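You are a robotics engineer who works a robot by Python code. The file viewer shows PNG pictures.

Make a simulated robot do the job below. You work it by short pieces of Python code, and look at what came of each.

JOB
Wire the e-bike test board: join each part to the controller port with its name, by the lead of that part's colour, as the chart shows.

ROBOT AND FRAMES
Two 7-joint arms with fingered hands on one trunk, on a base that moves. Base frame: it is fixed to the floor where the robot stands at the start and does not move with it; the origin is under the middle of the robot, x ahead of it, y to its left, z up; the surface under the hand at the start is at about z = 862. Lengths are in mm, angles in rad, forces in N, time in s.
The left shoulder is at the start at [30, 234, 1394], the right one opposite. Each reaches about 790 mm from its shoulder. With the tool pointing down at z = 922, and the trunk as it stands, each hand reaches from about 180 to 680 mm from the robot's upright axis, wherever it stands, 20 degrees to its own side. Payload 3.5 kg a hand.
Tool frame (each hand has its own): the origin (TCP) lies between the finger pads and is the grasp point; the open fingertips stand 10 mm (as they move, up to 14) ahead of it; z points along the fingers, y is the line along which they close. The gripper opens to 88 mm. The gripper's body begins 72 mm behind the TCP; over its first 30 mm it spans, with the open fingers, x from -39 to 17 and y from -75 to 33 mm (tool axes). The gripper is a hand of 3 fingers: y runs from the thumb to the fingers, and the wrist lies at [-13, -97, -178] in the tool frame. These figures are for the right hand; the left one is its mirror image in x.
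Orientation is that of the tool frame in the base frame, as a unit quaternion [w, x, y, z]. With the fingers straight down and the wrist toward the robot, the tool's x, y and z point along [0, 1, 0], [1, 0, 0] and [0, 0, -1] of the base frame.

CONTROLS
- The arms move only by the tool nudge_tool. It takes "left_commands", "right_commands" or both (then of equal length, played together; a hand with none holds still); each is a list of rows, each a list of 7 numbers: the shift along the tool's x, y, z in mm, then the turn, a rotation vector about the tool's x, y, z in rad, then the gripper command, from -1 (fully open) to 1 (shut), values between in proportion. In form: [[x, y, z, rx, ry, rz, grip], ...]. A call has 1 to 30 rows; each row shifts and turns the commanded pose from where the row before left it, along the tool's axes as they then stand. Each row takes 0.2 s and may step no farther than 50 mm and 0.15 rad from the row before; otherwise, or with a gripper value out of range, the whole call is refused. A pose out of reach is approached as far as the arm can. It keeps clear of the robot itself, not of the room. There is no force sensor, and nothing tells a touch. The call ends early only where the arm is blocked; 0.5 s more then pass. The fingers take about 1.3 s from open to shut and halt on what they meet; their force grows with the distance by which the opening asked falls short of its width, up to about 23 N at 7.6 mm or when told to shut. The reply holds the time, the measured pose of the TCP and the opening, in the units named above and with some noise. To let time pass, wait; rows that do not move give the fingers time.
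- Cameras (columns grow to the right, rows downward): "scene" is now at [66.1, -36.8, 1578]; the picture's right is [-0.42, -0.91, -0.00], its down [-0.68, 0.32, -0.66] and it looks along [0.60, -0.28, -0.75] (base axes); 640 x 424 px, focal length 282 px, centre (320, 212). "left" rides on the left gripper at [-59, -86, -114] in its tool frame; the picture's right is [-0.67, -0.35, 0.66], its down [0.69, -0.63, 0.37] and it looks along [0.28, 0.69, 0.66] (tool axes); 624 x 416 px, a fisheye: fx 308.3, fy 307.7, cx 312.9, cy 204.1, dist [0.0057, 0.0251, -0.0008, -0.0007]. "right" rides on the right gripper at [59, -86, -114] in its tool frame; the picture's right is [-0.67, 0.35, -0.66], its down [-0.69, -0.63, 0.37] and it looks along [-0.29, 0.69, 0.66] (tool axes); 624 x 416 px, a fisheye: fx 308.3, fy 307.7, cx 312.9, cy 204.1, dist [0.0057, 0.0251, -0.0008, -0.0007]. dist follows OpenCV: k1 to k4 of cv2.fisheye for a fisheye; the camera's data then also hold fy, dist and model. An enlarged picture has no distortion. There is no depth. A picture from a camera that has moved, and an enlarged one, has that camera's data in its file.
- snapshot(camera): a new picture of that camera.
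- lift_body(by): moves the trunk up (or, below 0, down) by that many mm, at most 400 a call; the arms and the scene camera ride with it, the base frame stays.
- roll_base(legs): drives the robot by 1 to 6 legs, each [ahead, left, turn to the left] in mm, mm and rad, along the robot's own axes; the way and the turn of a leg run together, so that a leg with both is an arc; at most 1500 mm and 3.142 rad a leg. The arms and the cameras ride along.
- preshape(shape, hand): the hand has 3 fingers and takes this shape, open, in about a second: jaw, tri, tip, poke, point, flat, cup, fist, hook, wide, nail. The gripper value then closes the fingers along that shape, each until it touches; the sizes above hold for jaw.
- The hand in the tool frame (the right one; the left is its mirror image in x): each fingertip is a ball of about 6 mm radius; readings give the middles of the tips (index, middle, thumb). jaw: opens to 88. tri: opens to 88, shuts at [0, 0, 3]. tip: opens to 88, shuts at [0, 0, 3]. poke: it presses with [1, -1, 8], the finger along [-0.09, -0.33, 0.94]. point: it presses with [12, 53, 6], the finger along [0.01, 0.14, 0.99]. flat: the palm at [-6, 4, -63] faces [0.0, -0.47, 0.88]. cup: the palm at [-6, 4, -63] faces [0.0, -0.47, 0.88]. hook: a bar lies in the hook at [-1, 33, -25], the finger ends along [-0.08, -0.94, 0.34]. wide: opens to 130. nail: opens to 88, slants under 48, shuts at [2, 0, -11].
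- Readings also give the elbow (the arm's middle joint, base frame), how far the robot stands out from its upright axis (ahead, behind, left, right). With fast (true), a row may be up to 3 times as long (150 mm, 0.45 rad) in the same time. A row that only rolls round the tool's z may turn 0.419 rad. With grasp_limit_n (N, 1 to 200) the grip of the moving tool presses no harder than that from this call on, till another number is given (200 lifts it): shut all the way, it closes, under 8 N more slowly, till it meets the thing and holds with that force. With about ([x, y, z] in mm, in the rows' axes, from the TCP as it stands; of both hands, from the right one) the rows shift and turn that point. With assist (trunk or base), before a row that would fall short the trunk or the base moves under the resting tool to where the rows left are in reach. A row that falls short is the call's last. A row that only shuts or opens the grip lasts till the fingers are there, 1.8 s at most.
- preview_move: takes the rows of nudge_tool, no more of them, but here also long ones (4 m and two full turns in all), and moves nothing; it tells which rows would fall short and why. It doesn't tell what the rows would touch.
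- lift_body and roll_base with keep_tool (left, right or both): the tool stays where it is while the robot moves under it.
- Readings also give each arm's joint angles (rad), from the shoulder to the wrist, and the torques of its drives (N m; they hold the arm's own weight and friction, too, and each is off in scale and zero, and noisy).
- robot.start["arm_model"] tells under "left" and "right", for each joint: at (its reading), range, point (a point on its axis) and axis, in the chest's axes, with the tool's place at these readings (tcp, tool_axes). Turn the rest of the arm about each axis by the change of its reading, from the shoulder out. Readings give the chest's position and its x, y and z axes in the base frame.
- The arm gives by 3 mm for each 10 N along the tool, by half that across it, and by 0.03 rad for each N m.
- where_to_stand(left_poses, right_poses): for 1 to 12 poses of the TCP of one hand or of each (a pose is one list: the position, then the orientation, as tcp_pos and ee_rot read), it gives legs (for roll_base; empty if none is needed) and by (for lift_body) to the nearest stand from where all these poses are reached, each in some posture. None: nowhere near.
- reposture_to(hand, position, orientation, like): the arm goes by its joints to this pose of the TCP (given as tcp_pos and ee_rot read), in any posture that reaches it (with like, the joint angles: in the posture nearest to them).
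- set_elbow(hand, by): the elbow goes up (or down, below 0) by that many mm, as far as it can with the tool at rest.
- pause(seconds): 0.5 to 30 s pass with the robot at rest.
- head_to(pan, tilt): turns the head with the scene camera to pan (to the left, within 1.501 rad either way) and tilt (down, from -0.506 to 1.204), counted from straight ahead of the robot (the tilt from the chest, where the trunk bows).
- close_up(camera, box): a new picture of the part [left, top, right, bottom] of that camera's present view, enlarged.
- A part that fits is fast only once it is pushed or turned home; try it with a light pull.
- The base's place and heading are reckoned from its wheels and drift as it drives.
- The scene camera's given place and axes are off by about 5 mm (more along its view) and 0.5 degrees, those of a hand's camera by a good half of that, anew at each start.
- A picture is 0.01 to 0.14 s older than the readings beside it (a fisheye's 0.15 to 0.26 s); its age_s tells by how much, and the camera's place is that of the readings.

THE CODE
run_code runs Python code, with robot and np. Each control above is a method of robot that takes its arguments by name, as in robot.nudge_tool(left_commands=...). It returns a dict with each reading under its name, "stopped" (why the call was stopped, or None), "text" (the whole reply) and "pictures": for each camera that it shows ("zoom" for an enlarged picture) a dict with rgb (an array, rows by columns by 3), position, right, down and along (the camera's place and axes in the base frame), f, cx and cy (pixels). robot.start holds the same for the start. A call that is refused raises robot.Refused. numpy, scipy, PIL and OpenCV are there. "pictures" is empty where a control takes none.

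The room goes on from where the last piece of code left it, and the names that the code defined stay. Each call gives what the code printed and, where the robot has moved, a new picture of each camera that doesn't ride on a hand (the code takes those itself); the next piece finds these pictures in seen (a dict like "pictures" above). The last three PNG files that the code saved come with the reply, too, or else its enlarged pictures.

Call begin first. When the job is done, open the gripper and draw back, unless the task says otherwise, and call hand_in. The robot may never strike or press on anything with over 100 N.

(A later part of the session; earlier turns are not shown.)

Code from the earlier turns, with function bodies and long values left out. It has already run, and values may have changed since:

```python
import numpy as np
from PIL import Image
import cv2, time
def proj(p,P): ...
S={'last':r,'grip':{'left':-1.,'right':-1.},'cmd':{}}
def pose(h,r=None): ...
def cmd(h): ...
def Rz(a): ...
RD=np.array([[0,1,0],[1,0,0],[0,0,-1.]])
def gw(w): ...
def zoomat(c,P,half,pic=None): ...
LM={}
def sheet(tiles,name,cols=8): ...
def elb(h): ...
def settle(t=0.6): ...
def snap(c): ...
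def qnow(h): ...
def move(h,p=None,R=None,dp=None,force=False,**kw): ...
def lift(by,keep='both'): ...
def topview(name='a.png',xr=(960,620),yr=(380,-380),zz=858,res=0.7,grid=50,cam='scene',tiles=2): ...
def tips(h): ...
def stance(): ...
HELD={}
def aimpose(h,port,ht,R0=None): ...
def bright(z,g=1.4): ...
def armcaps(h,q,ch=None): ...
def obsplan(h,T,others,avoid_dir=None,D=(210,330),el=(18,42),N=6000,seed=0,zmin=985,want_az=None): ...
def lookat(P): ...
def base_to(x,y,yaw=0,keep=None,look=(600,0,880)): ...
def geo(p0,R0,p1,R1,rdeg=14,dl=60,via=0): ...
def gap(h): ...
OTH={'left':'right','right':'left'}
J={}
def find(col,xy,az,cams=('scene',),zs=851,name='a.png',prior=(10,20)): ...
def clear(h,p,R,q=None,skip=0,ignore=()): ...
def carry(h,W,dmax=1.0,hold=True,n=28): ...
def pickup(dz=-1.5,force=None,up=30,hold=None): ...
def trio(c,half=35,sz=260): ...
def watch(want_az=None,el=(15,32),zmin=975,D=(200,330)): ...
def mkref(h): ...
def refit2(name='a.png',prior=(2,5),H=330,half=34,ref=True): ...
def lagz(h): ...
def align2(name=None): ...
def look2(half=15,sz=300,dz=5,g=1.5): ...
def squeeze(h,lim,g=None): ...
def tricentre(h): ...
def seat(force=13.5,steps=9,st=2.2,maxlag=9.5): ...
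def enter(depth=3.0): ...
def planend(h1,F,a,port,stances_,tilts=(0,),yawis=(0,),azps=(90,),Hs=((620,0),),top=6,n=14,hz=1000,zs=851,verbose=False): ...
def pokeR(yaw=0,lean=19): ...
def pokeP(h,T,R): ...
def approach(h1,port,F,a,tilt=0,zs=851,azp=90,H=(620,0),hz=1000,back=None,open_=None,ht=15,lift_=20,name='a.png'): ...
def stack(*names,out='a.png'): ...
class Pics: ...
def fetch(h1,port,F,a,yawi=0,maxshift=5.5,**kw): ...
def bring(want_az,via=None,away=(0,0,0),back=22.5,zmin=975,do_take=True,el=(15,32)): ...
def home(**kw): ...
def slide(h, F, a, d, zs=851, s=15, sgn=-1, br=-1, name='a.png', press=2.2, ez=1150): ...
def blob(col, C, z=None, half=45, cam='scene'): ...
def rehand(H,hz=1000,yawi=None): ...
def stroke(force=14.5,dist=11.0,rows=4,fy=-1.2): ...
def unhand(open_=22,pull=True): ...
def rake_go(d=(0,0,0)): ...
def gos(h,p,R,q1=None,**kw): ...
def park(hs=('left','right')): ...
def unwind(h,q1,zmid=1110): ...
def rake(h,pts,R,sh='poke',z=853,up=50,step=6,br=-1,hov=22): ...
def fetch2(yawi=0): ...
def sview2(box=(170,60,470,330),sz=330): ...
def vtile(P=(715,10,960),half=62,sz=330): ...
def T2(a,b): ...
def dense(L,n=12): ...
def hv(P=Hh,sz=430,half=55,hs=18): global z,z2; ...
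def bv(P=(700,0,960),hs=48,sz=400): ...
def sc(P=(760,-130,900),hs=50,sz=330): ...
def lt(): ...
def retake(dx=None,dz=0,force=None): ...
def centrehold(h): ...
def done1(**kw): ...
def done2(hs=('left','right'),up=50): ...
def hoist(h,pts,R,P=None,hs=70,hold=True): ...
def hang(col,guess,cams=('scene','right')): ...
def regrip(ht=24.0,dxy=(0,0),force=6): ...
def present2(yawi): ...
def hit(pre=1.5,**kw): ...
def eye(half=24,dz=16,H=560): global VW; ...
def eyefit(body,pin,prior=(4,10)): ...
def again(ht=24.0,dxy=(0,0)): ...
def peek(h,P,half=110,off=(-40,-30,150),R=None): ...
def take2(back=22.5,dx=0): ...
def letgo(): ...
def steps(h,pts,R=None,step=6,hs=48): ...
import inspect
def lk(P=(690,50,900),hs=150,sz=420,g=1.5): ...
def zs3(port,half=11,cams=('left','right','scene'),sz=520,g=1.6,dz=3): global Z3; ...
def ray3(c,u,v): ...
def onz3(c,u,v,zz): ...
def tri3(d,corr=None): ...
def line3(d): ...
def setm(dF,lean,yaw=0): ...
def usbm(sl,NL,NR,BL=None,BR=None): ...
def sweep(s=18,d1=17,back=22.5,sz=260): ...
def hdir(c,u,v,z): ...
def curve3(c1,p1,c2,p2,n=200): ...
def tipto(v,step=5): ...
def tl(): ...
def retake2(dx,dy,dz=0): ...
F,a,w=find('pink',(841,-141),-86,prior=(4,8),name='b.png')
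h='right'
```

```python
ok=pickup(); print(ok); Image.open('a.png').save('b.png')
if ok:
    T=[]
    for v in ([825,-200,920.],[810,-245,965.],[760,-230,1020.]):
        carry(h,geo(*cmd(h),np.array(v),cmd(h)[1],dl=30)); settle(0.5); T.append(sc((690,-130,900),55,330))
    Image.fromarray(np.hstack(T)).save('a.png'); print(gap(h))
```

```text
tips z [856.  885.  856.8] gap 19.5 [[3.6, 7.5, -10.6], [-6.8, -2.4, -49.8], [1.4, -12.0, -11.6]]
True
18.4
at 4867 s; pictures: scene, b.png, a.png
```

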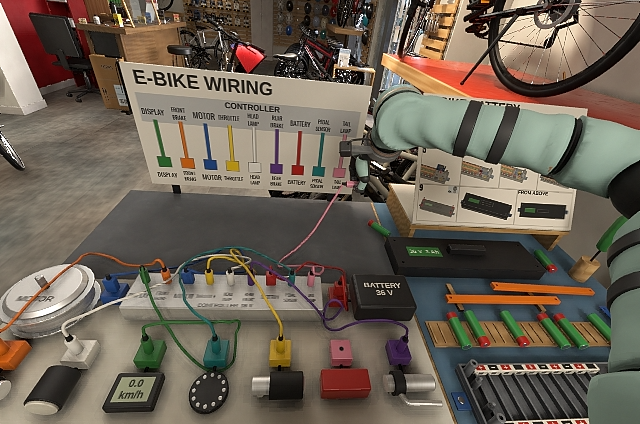

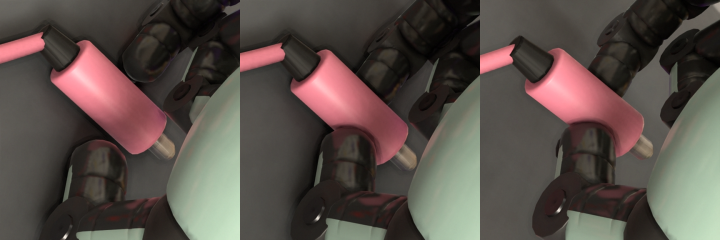

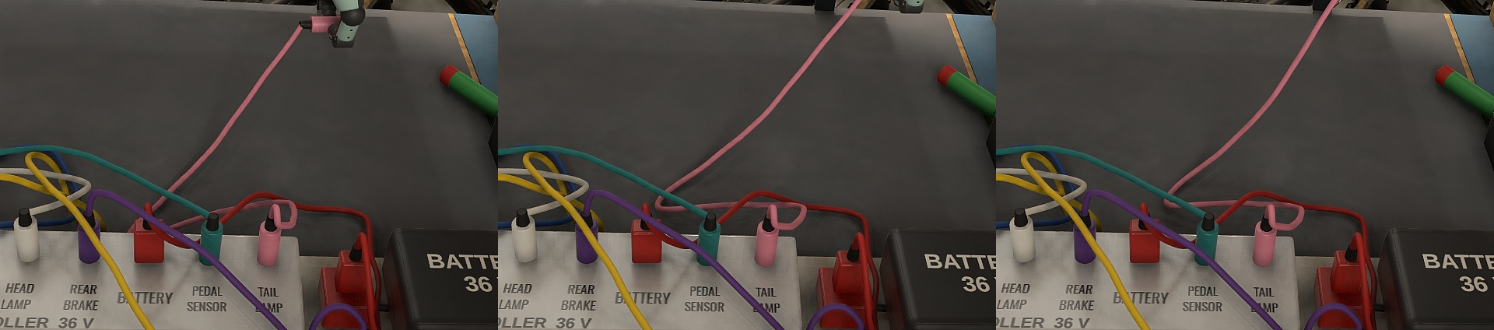

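```python
present2(-30); F,a,w=J['seen']; Image.fromarray(trio(F-25*a,sz=400,half=45)).save('a.png')
```

```text
held [ -6.5  -4.  -11.8] [-1.   -0.02 -0.02] | a [ 0.17 -0.7  -0.69] tip-port [  58.1 -180.4  131.1]  ties [None, None]
pinch 10.5 behind front, outward -1.3, pivot -1.4 deg, gap 20.6
take posture [ 2.1  0.3 -1.4  1.3  1.5 -0.8  2. ] [('plug_c_pink', 111), ('plug_c_teal', 120), ('plug_p_red', 127)]
h2 camera says [3.3 1.8 0.6] [ 0.02  0.01 -0.  ]
at 4884 s; pictures: scene, c.png, a.png
```

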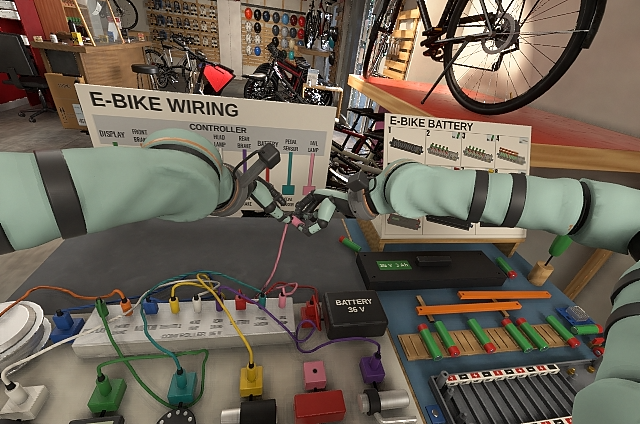

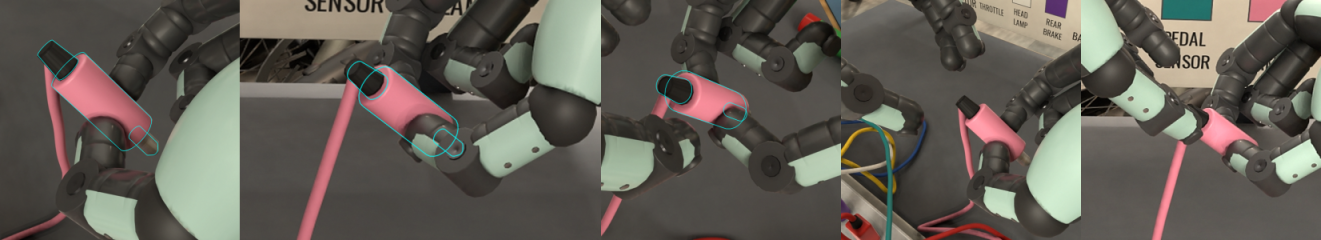

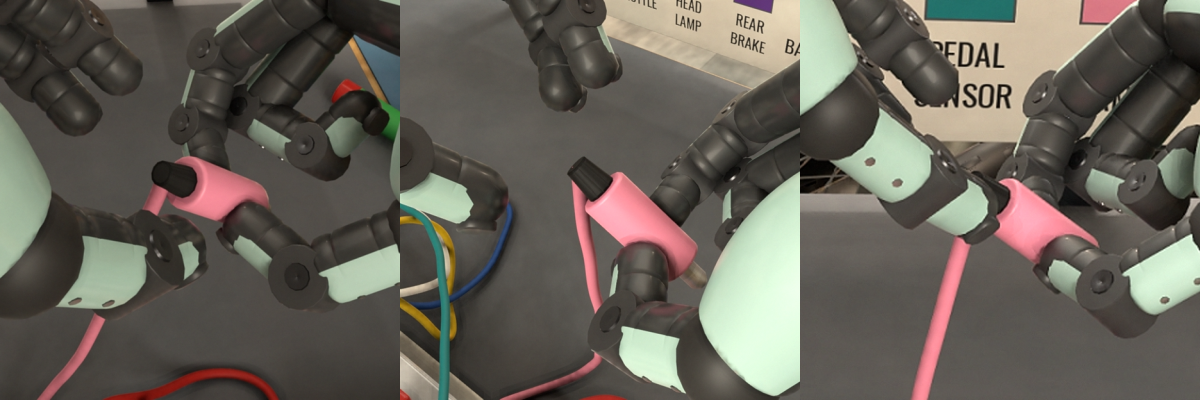

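```python
F,a,w=J['seen']; J['seen']=(F+cmd('left')[1]@np.array([0.6,-1.5,0]),a,w); take2(back=21.5); F,a,w=J['seen']; Image.fromarray(trio(F-18*a,sz=380)).save('a.png')
```

```text
[[-7.6, 3.4, 3.3], [7.9, 3.8, 2.1], [0.5, -15.7, 3.4]] gap 19.3 w 5.7
centre [ 0.4 -4.5  2.9]
at 4889 s; pictures: scene, b.png, a.png
```

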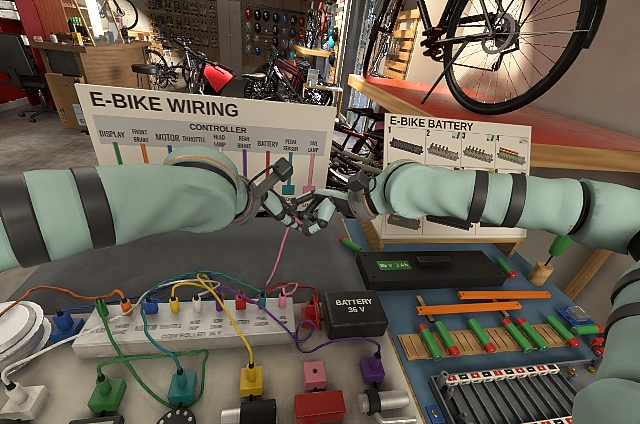

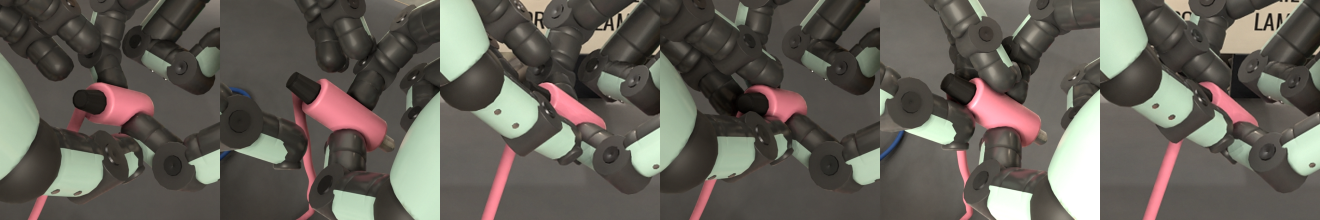

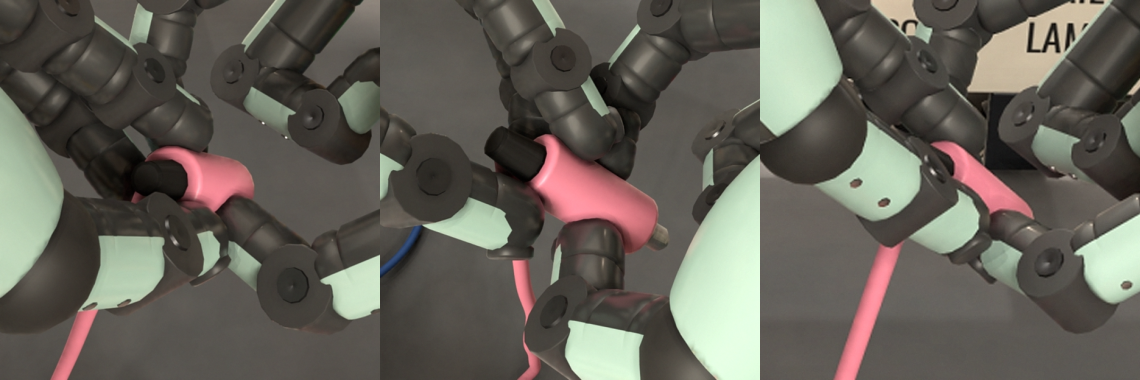

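```python
retake2(0.2,-2.8,1.5)
```

```text
[[-7.7, 11.2, 3.8], [7.0, 6.7, 3.8], [0.2, -8.9, 2.5]] gap 17.9 [-2.5  1.6  3.4]
at 4895 s; pictures: scene, a.png
```

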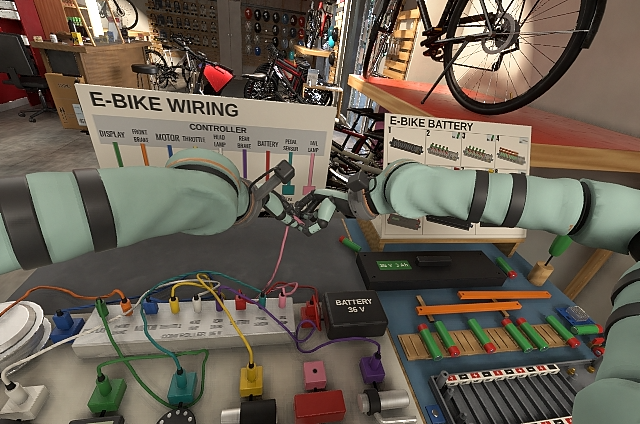

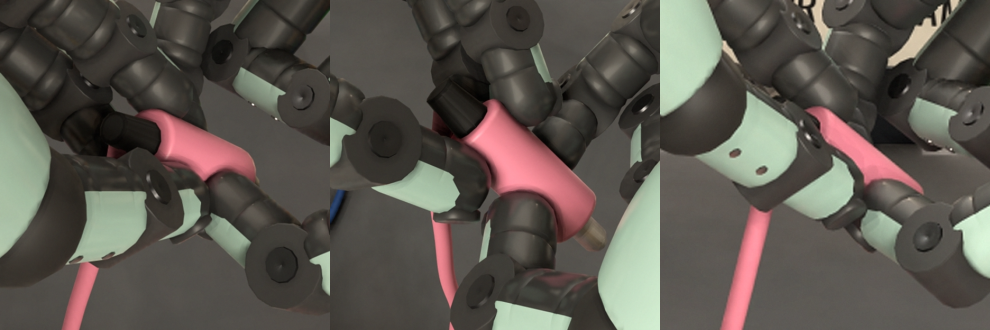

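```python
retake2(-1.3,0.9,-0.4)
```

```text
[[-7.9, 9.2, 4.9], [8.2, 8.6, 2.4], [1.1, -8.9, 2.6]] gap 17.8 [-0.1  1.8  3.3]
at 4899 s; pictures: scene, a.png
```

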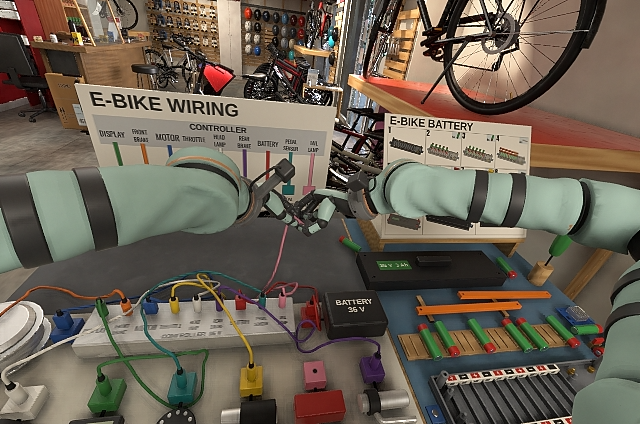

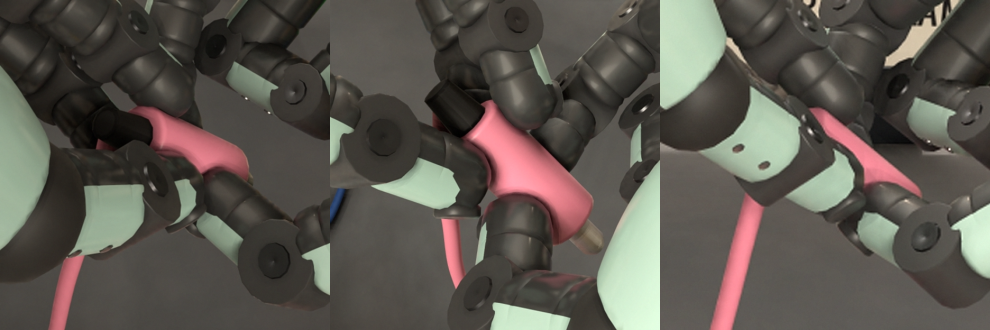

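```python
h='left'; port='p_pink'; letgo(); print(gap(h),S['last']['left_fingertips']); move('right',dp=[0,-90,40],step=25,quiet=True)
P,R=aimpose(h,LM[port],14,Rz(-30)@RD); print(P,'clear',clear(h,P-[0,0,29],R,skip=25,ignore=(port,)))
carry(h,geo(*cmd(h),P+[50,10,100],R,rdeg=16,dl=30)); carry(h,geo(*cmd(h),P+[0,0,80],R,dl=20)); J['ref']=None; mkref(h)
carry(h,geo(*cmd(h),P,R,dl=25)); settle(0.5); print(gap(h))
watch(want_az=245,zmin=990,el=(22,38)); lookat(LM[port]); refit2(prior=(4,10),H=330); print(S['last']['left_fingertips']); Image.fromarray(np.array(bright(zoomat('right',[560,-160,920],130),1.4))).save('b.png')
```

```text
held [ 0.3  1.1 28.1] [ 0.   -0.12  0.99] | a [ 0.05 -0.72 -0.69] tip-port [  58.2 -181.2  129.3]  ties [None, None]
16.9 [[-7.9, 9.2, 4.9], [8.2, 8.6, 2.4], [1.1, -8.0, 2.2]]
[ 490.02 -186.77  936.36] clear [('part_pink', 32), ('part_yellow', 42), ('batt', 47)]
17.1
observer right [ 569. -297. 1013.] view from [-0.01 -0.84  0.54] dist 281 53
held [ 0.7  1.8 26.9] [ 0.02 -0.03  1.  ] | lean [ 4.8 -2. ] tip-port [ 1.4 -0.5 16.3]  ties [[0.7, 1.1, 0.6], [-1.3, 0.4, 0.6]]
[[-7.9, 9.2, 4.9], [7.7, 10.1, 2.7], [1.1, -8.0, 2.2]]
at 4925 s; pictures: scene, a.png, b.png
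```

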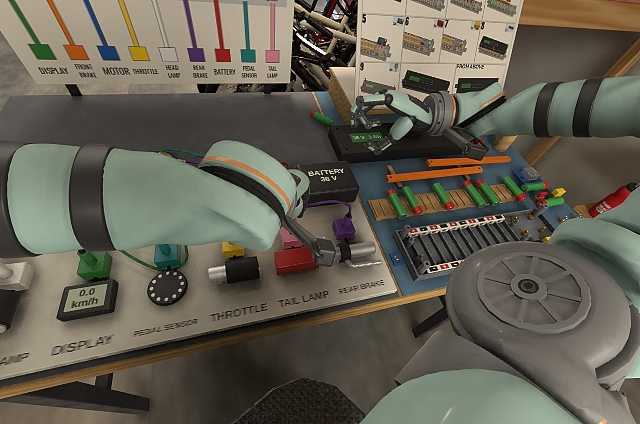

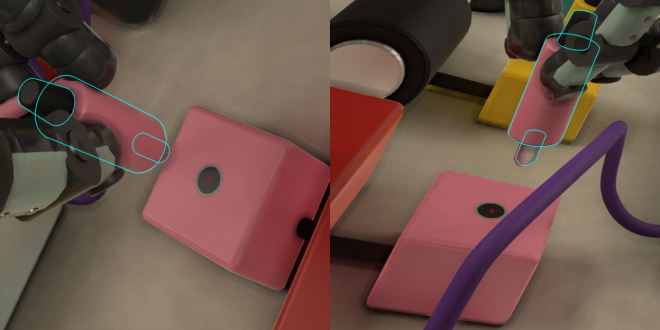

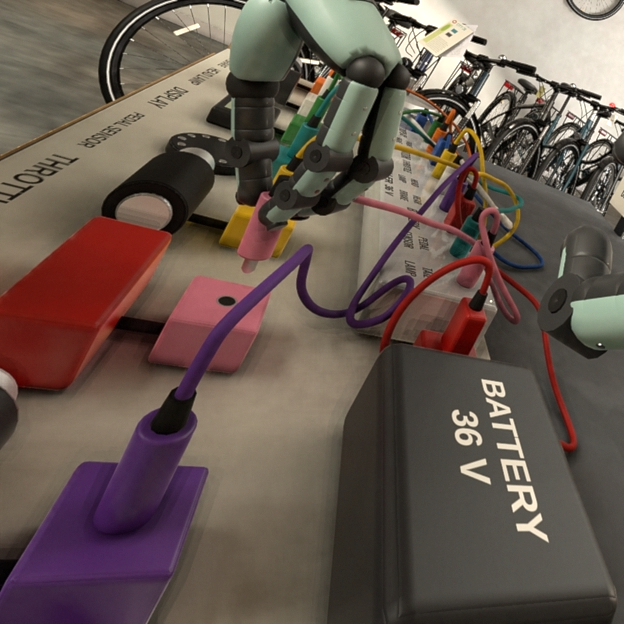

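```python
align2('b.png'); t0=look2(sz=300); enter(3.0); t1=look2(sz=300); Image.fromarray(np.hstack([t0,t1])).save('a.png'); print(S['last']['left_fingertips'],J['lag0'],lagz(h))
```

```text
left at [ 491.4  -187.43  927.8 ] w 4.4 q [ 2.02  0.24 -1.42  1.76  1.44 -1.23  1.55] elbow [ 355.  155. 1154.]
held [ 0.2  3.2 27. ] [ 0.02 -0.02  1.  ] | lean [ 0.5 -0.1] tip-port [0.5 0.3 6.2]  ties [[-0.4, 1.0, -0.3], [-1.3, 0.5, 0.7]]
left at [ 491.65 -187.55  923.6 ] w 4.4 q [ 2.01  0.23 -1.42  1.76  1.44 -1.23  1.54] elbow [ 356.  152. 1152.]
held [-0.3  0.6 27.1] [ 0.01 -0.03  1.  ] | lean [-0.6  0.3] tip-port [-0.3  0.7  3.1]  ties [[1.4, 0.5, 1.0], [-1.3, 0.6, 0.8]]
entered: lag [ 0.37 -0.82  1.57]
[[-7.9, 9.2, 4.9], [8.3, 9.6, 2.9], [1.1, -8.0, 2.2]] 1.3259486402101857 1.5725515225977915
at 4930 s; pictures: scene, b.png, a.png
```

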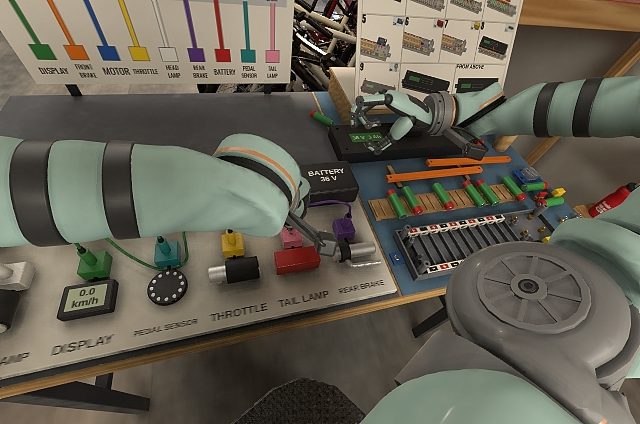

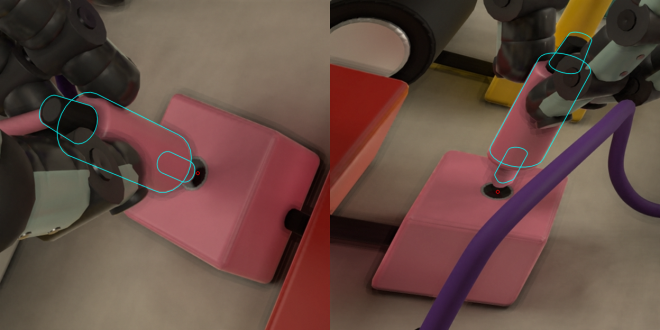

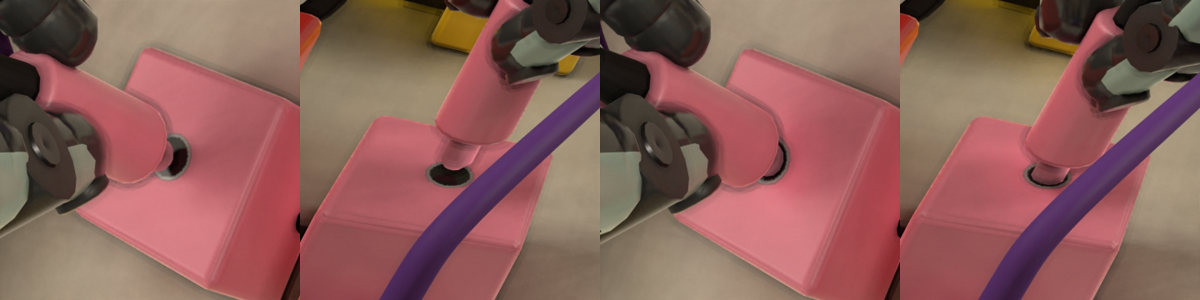

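```python
for i in range(2):
    move(h,dp=[0,0,-1.8],step=2,quiet=True); settle(0.5); print(round(lagz(h),1),S['last']['left_fingertips'],(pose(h)[0]-LM[port]).round(1))
if gap(h)>16: hit(pre=0,force=13.5,dist=10)
else: zs3(port,half=20,dz=15)
```

```text
3.0 [[-7.9, 9.2, 4.9], [8.3, 9.6, 2.9], [1.1, -8.0, 2.2]] [-2.8 -0.8 31.9]
3.4 [[-7.9, 9.2, 4.9], [8.3, 9.6, 2.9], [1.1, -8.0, 2.2]] [-1.9 -0.5 30.5]
height 23.3 lag 6.2 top [0.5 0. ] [[-8.0, 8.7, 3.0], [8.2, 9.6, 2.3], [1.3, -5.9, 2.6]]
at 4933 s; pictures: scene, a.png
```

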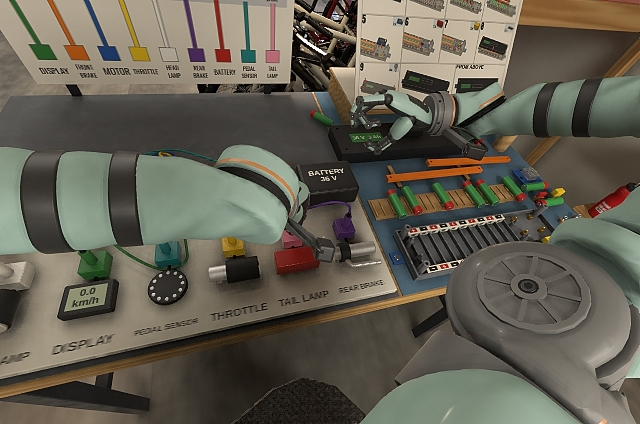

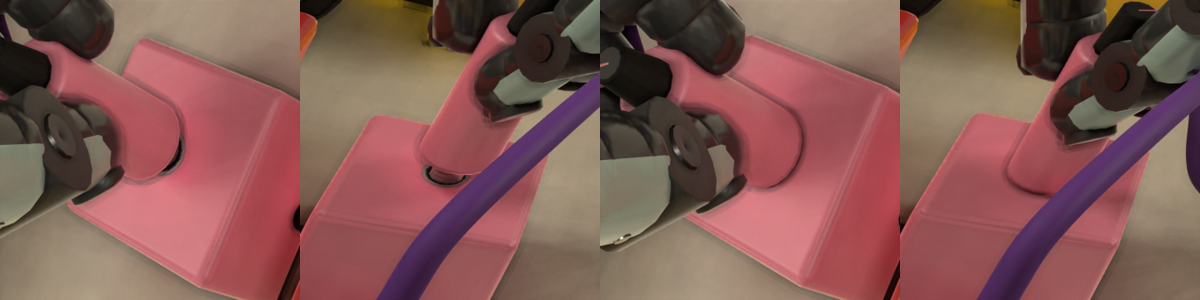

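```python
again()
```

```text
regrip [[-7.8, 6.7, 3.2], [7.0, 6.7, 3.5], [-0.1, -11.4, 3.3]] [-0.4 -0.8  3.3] gap 18.1
['24.1/2.3', '22.4/2.8', '22.0/4.6', '20.7/5.5', '19.7/6.7'] [[-8.5, 5.8, 4.0], [7.8, 5.2, 2.9], [1.0, -9.7, 2.3]]
at 4946 s; pictures: scene, a.png
```

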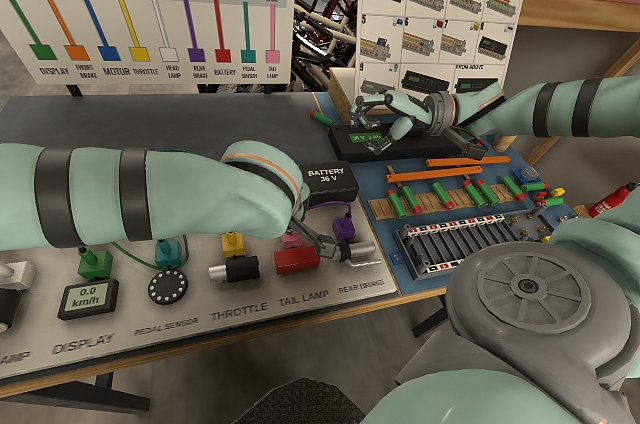

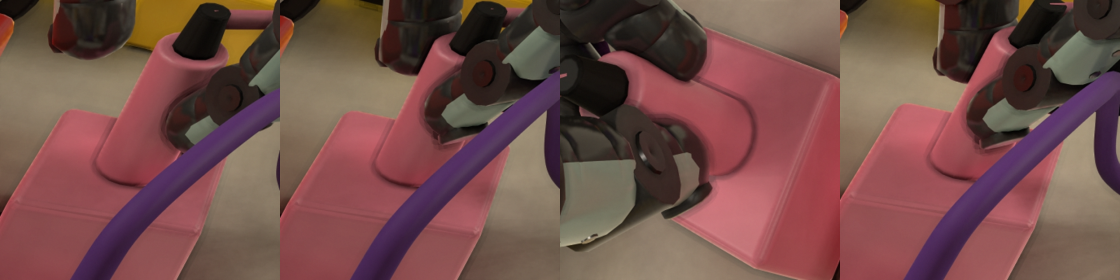

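```python
move(h,dp=[0,0,max(0,lagz(h))],step=3,quiet=True); squeeze(h,4); move(h,dp=[0,0,3.5],step=2,quiet=True); settle(0.5); print('pull lag %.1f'%lagz(h))
squeeze(h,6,gw(22)); HELD.pop(h,None); move(h,dp=[0,0,8],step=4,quiet=True); settle(0.6); zs3(port,half=40,dz=35,cams=('left','right'),sz=520,g=1.6)
```

```text
pull lag 0.3
at 4951 s; pictures: scene, a.png
```

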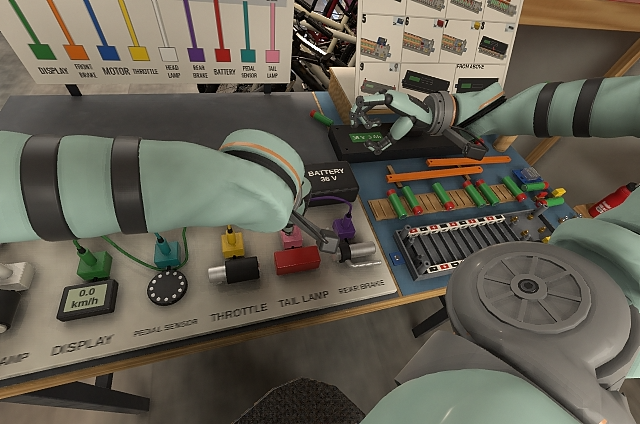

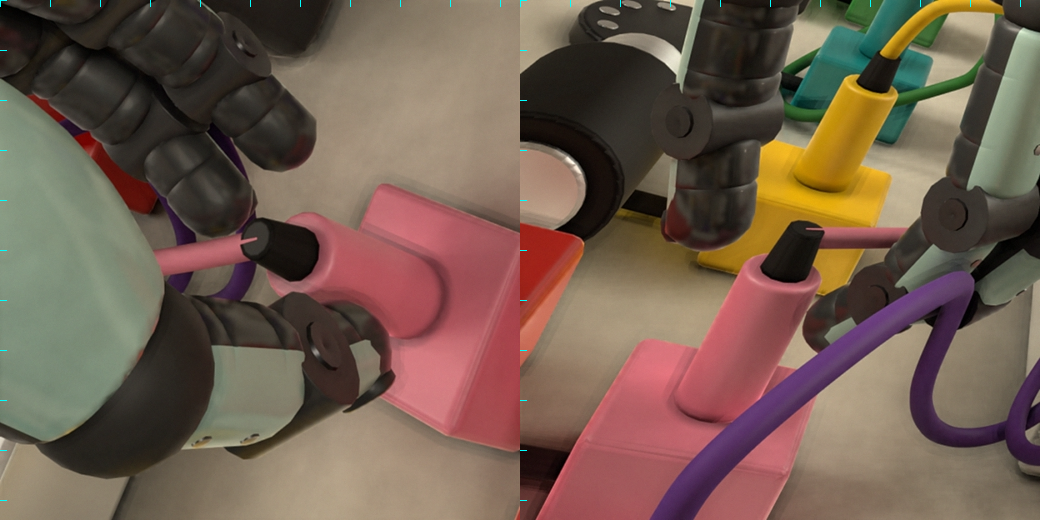

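```python
move(h,dp=[0,0,25],step=8,quiet=True,force=True); squeeze(h,6,gw(36)); move(h,dp=[0,0,25],step=8,quiet=True,force=True); settle(0.5); J['ref']=None
zs3(port,half=70,dz=45,cams=('left','right'),sz=480,g=1.5)
```

```text
at 4955 s; pictures: scene, a.png
```

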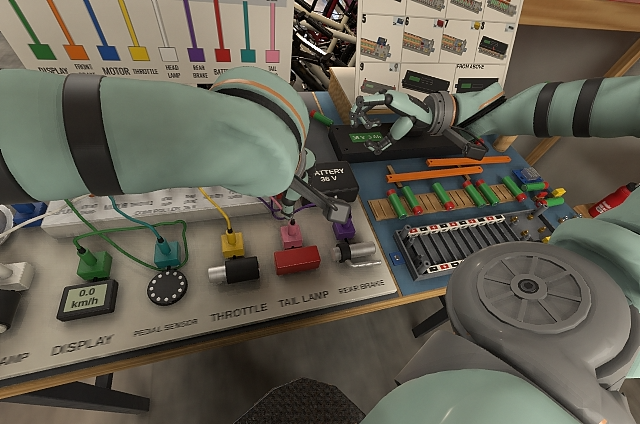

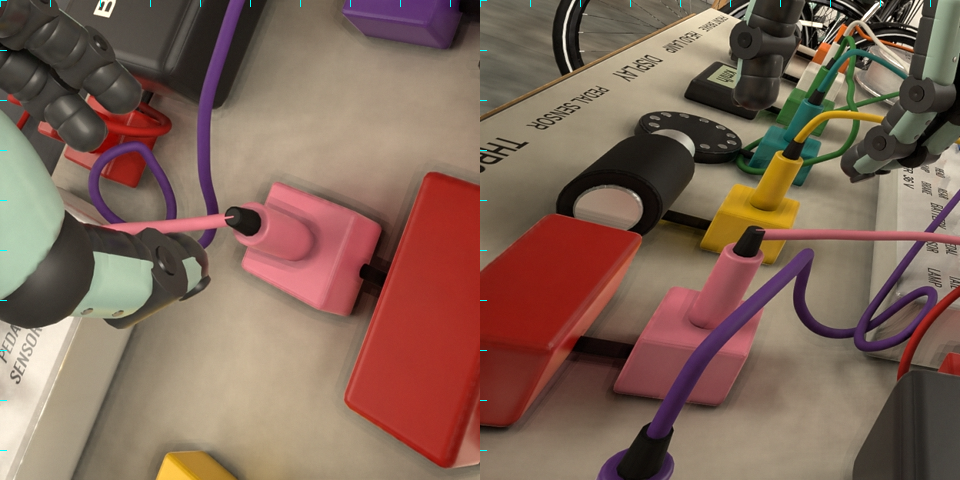

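```python
done2(); base_to(87,0,0,look=(600,0,880)); topview('a.png',(800,360),(360,-360),res=0.5,tiles=3)
lookat((950,20,1050)); z=zoomat('scene',(965,25,1050),110); Image.fromarray(z['rgb']).resize((1100,729)).save('b.png')
```

```text
18 ['c_blue', 'c_green', 'c_orange', 'c_pink', 'c_purple', 'c_red', 'c_teal', 'c_white', 'c_yellow', 'p_blue', 'p_green', 'p_orange', 'p_pink', 'p_purple', 'p_red', 'p_teal', 'p_white', 'p_yellow']
reloc shift [ 0.46 -1.3 ] deg -0.11 res [0.04 0.09 0.08 0.01 0.02]
stance [  87.9   -4.1    0.2 -282. ]
at 4979 s; pictures: scene, a.png, b.png
```

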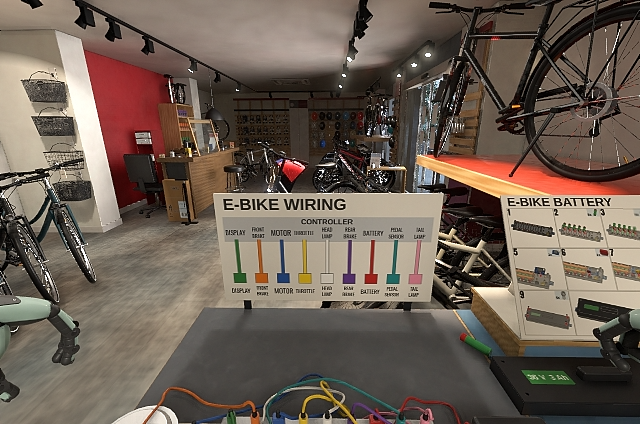

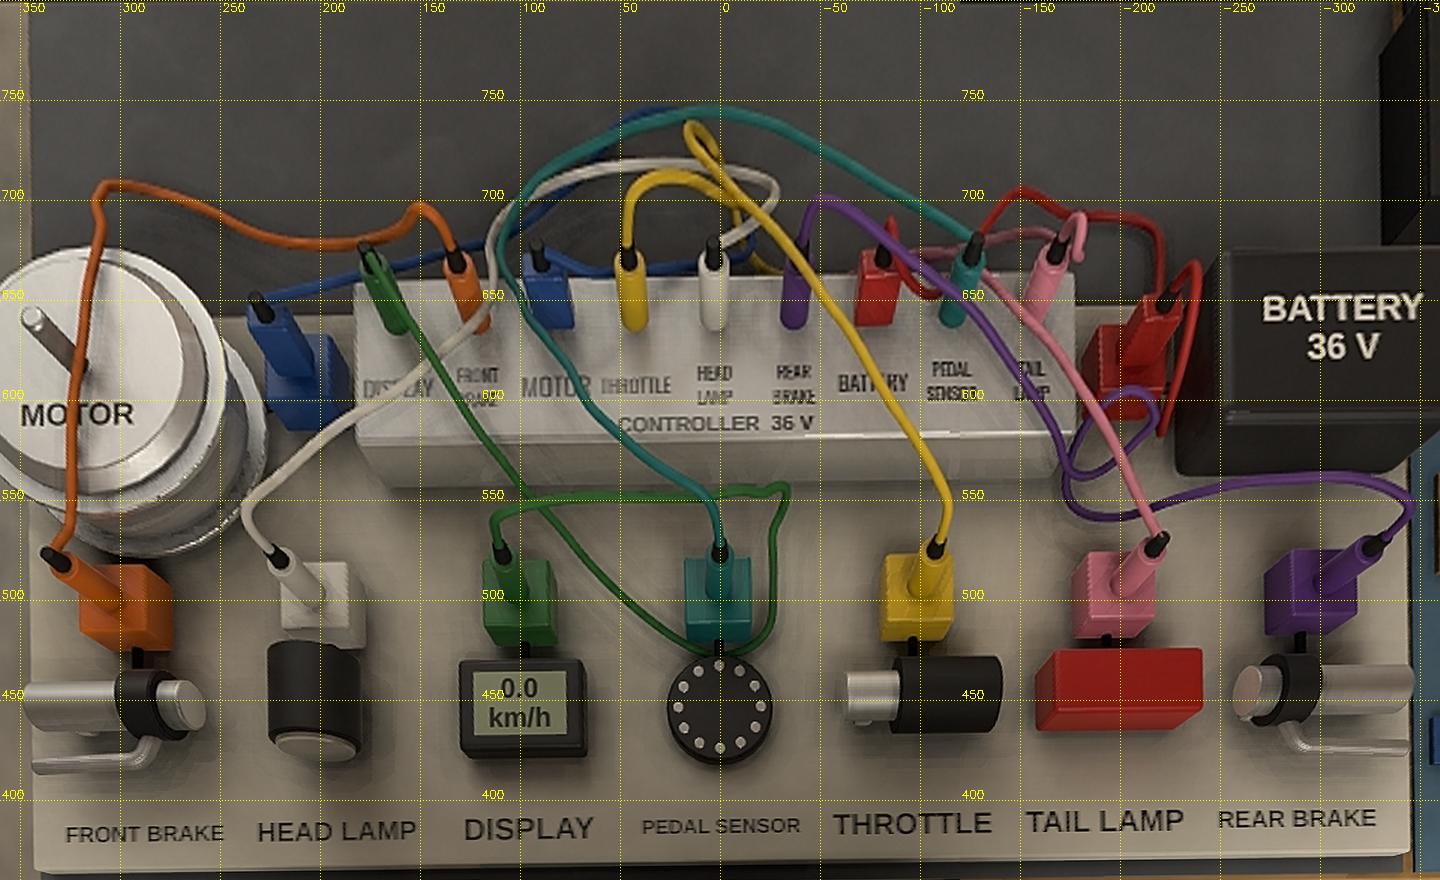

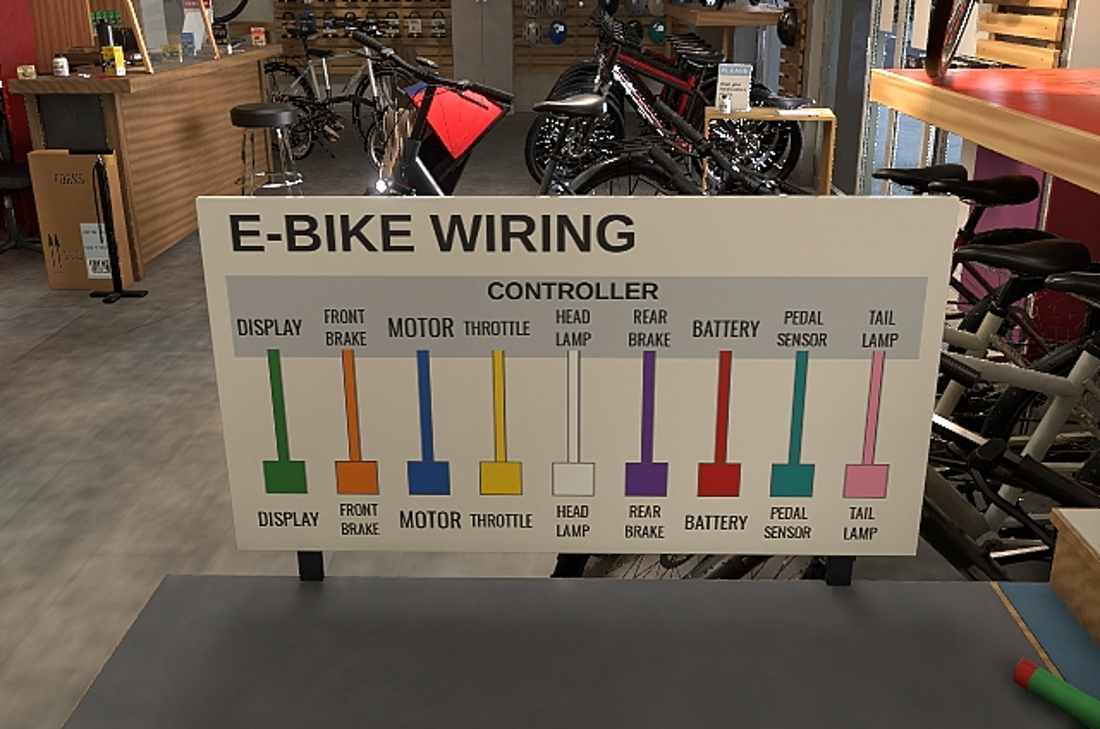

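```python
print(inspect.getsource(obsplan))
def seats(h,P,ports,az,el=(14,24),zmin=1005,D=(200,330),half=17,sz=300,name='a.png',n=4):
    ob=None
    for seed,e in ((0,el),(1,(el[0],el[1]+8)),(2,(el[0],el[1]+16))):
        ob=obsplan(h,np.array(P,float),[armcaps(OTH[h],qnow(OTH[h]))],want_az=az,avoid_dir=np.zeros(3),el=e,zmin=zmin,seed=seed,D=D)
        if ob: break
    assert ob and gos(h,ob[0],ob[1],q1=ob[2]); settle(0.7); T=[]
    for k in ports:
        pic=snap(h); d=np.linalg.norm(LM[k]-pic['position']); z=zoomat(h,LM[k]+[0,0,8],half*pic['f']/d,pic); im=np.array(bright(z,1.35)); H,W=im.shape[:2]; x0=(W-H)//2
        im=cv2.resize(im[:,x0:x0+H],(sz,sz),interpolation=cv2.INTER_AREA); cv2.putText(im,k,(4,16),0,0.55,(0,255,255),1); T.append(im)
    sheet(T,name,min(n,len(T)))
```

```text
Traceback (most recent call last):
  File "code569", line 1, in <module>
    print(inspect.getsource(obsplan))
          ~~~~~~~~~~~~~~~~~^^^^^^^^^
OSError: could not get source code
at 4979 s; pictures: none, as the robot has not moved
```

```python
def seats(h,P,ports,az,el=(14,24),zmin=1005,D=(200,330),half=17,sz=300,name='a.png',n=4):
    ob=None
    for seed,e in ((0,el),(1,(el[0],el[1]+8)),(2,(el[0],el[1]+16))):
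        ob=obsplan(h,np.array(P,float),[armcaps(OTH[h],qnow(OTH[h]))],want_az=az,avoid_dir=np.zeros(3),el=e,zmin=zmin,seed=seed,D=D)
        if ob: break
    assert ob and gos(h,ob[0],ob[1],q1=ob[2]); settle(0.7); shots(h,ports,half,sz,name,n)
def shots(h,ports,half=17,sz=300,name='a.png',n=4):
    T=[]
    for k in ports:
        pic=snap(h); d=np.linalg.norm(LM[k]-pic['position']); z=zoomat(h,LM[k]+[0,0,8],half*pic['f']/d,pic); im=np.array(bright(z,1.35)); H,W=im.shape[:2]; x0=(W-H)//2
        im=cv2.resize(im[:,x0:x0+H],(sz,sz),interpolation=cv2.INTER_AREA); cv2.putText(im,k,(4,16),0,0.55,(0,255,255),1); T.append(im)
    sheet(T,name,min(n,len(T)))
base_to(10,0,0,look=(560,60,880))
seats('left',(590,90,900),['c_green','c_orange','c_blue','c_yellow','c_white','c_purple','p_green','p_teal'],az=150,half=16,sz=330)
```

```text
reloc shift [ 0.69 -0.13] deg -0.00 res [0.21 0.17 0.17 0.07 0.06]
stance [  11.6    1.4   -0.1 -282. ]
observer left [ 586.  255. 1014.] view from [-0.46  0.8   0.38] dist 306 7
at 4989 s; pictures: scene, a.png
```

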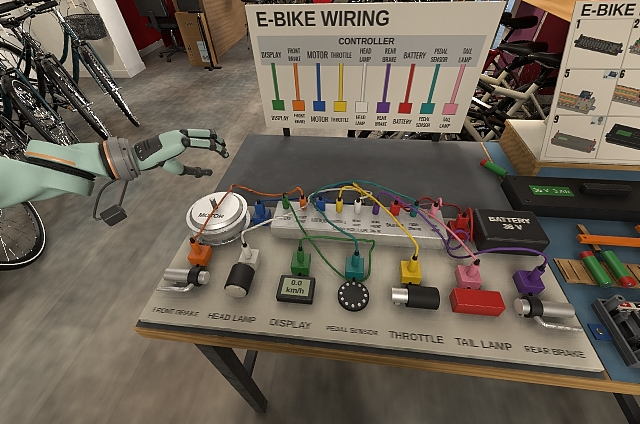

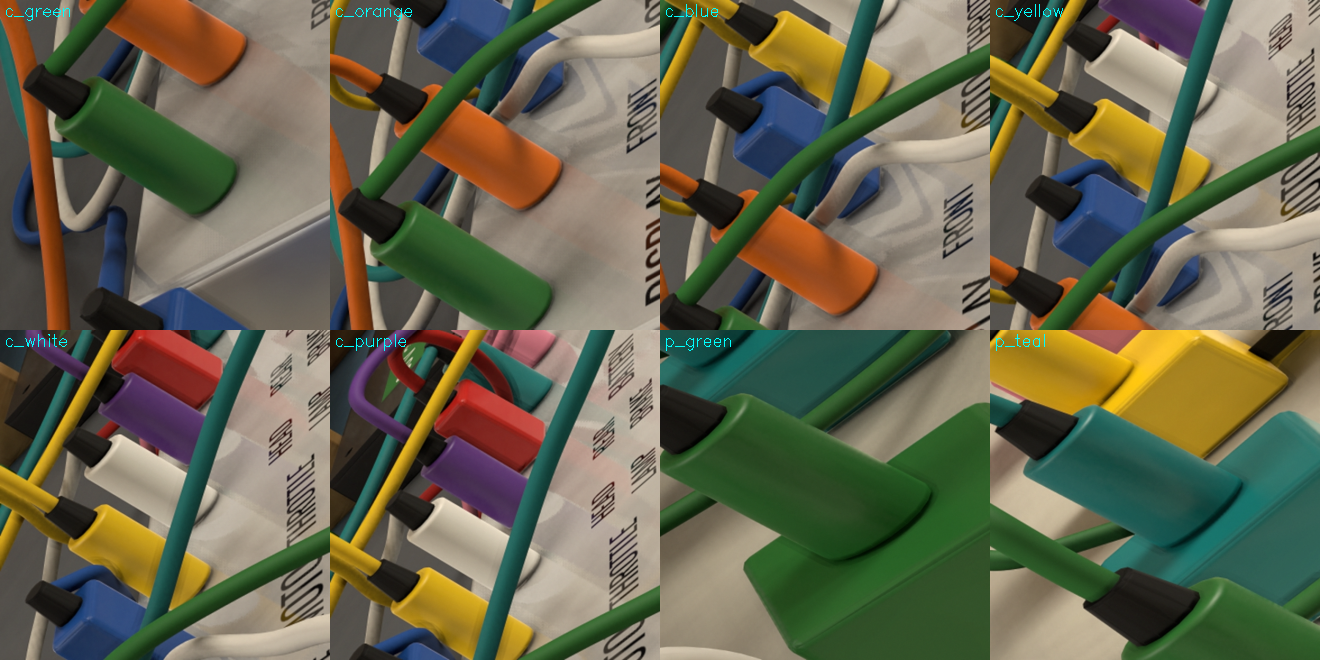

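```python
park(('left',)); lift(-380-stance()[3]); lookat((600,0,890)); print(snap('scene')['position'])
def rowview(ports,name,H=44,res=0.085,half=15):
    # orthographic-like rectification on the vertical plane X = port X, so equal heights line up
    T=[]
    for k in ports:
        P=LM[k]; pic=snap('scene'); d=np.linalg.norm(P-pic['position']); z=zoomat('scene',P+[0,0,16],max(30*pic['f']/d,16),pic)
        v=pic['position']-P; e=np.array([v[1],-v[0],0]); e/=np.linalg.norm(e)
        us=np.arange(-half,half,res); zs=np.arange(H-8,-12,-res); U,Zz=np.meshgrid(us,zs); pts=P+U[...,None]*e*-1+Zz[...,None]*np.array([0,0,1.])
        uv=proj(z,pts.reshape(-1,3)).reshape(*U.shape,2).astype(np.float32); im=cv2.remap(np.array(bright(z,1.25)),uv[...,0],uv[...,1],cv2.INTER_CUBIC)
        for zz in (-5,0,25,30): y=int((H-8-zz)/res); im[y,:12]=(0,255,255); im[y,-12:]=(0,255,255)
        im=cv2.resize(im,None,fx=0.45,fy=0.45,interpolation=cv2.INTER_AREA); cv2.putText(im,k,(2,12),0,0.42,(0,255,255),1); T.append(im)
    Image.fromarray(np.hstack(T)).save(name)
CP=['c_green','c_orange','c_blue','c_yellow','c_white','c_purple','c_red','c_teal','c_pink']; PP=['p_orange','p_white','p_blue','p_green','p_teal','p_yellow','p_pink','p_red','p_purple']
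rowview(CP,'a.png'); rowview(PP,'b.png')
```

```text
lift None [-69.0, 386.0] False
[ 303.9    -0.29 1176.6 ]
at 4998 s; pictures: scene, a.png, b.png
```

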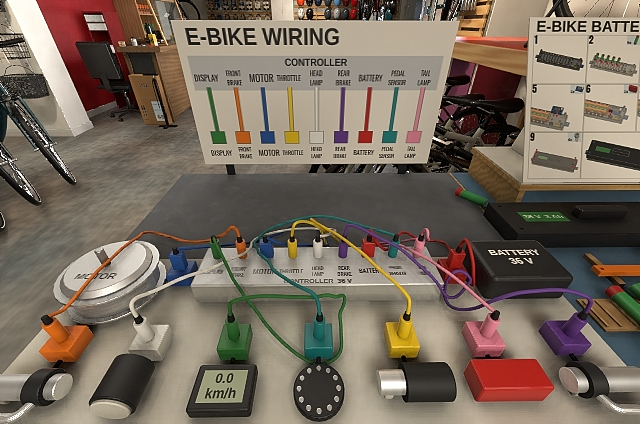

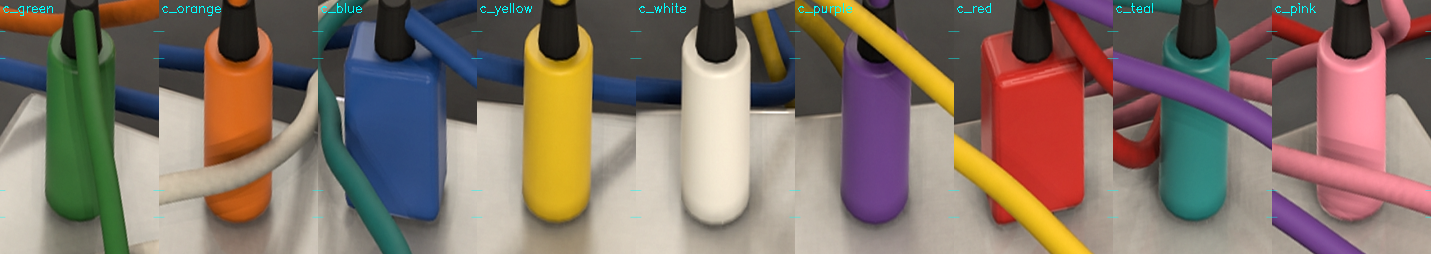

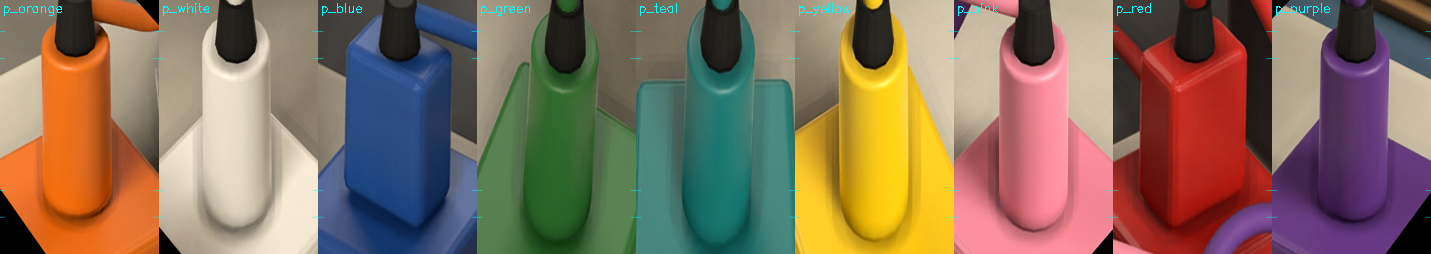

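```python
lift(-280-stance()[3]); base_to(0,120,0,look=(520,200,880))
seats('left',(500,260,890),['p_orange','p_white','p_blue','p_green'],az=150,el=(10,22),zmin=985,half=13,sz=340)
```

```text
lift None [-169.0, 286.0] False
reloc shift [ 0.3  -0.71] deg 0.03 res [0.36 0.35 0.27 0.26 0.38]
stance [   1.2  118.3    0.  -280. ]
observer left [568. 383. 997.] view from [0.02 0.93 0.36] dist 288 5
at 5013 s; pictures: scene, a.png
```

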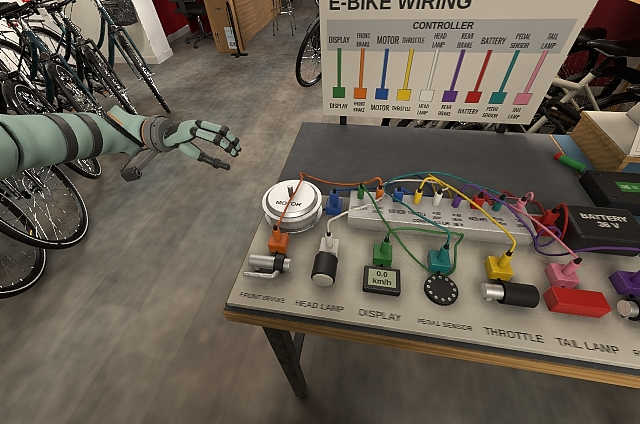

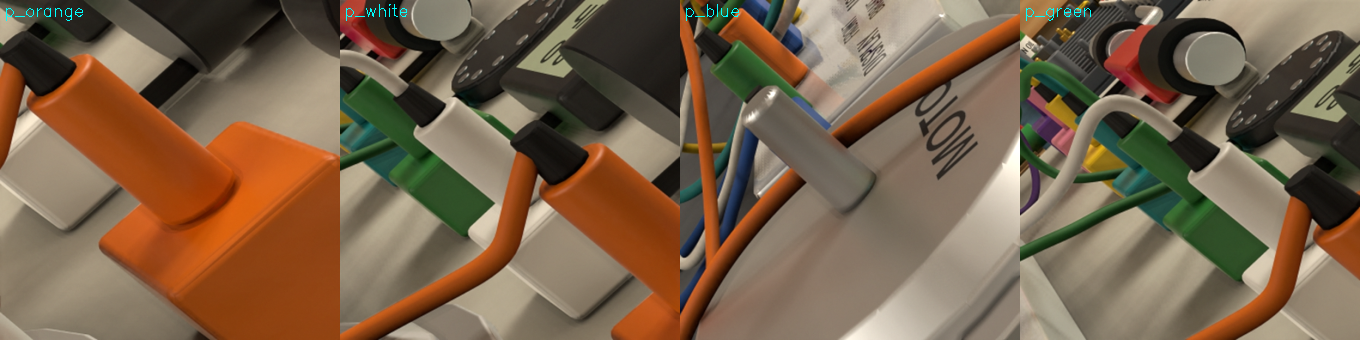

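```python
h='left'; move(h,dp=[0,45,0],step=20,quiet=True,force=True); print(elb(h),tips(h).round(0))
move(h,dp=[-25,0,-85],step=20,quiet=True,force=True); settle(0.8); print(snap(h)['position'],elb(h))
pic=snap(h); T=[]
for k in ('p_orange',):
    for half in (9,30):
        d=np.linalg.norm(LM[k]-pic['position']); z=zoomat(h,LM[k]+[0,0,3],half*pic['f']/d,pic); T.append(cv2.resize(np.array(bright(z,1.4)),(560,560)))
Image.fromarray(np.hstack(T)).save('a.png')
```

```text
[ 313.26  560.08 1130.3 ] [[ 560.  411. 1013.]
 [ 575.  411. 1015.]
 [ 570.  441.  976.]]
[481.22 575.47 907.62] [ 309.3   568.97 1092.9 ]
at 5016 s; pictures: scene, a.png
```

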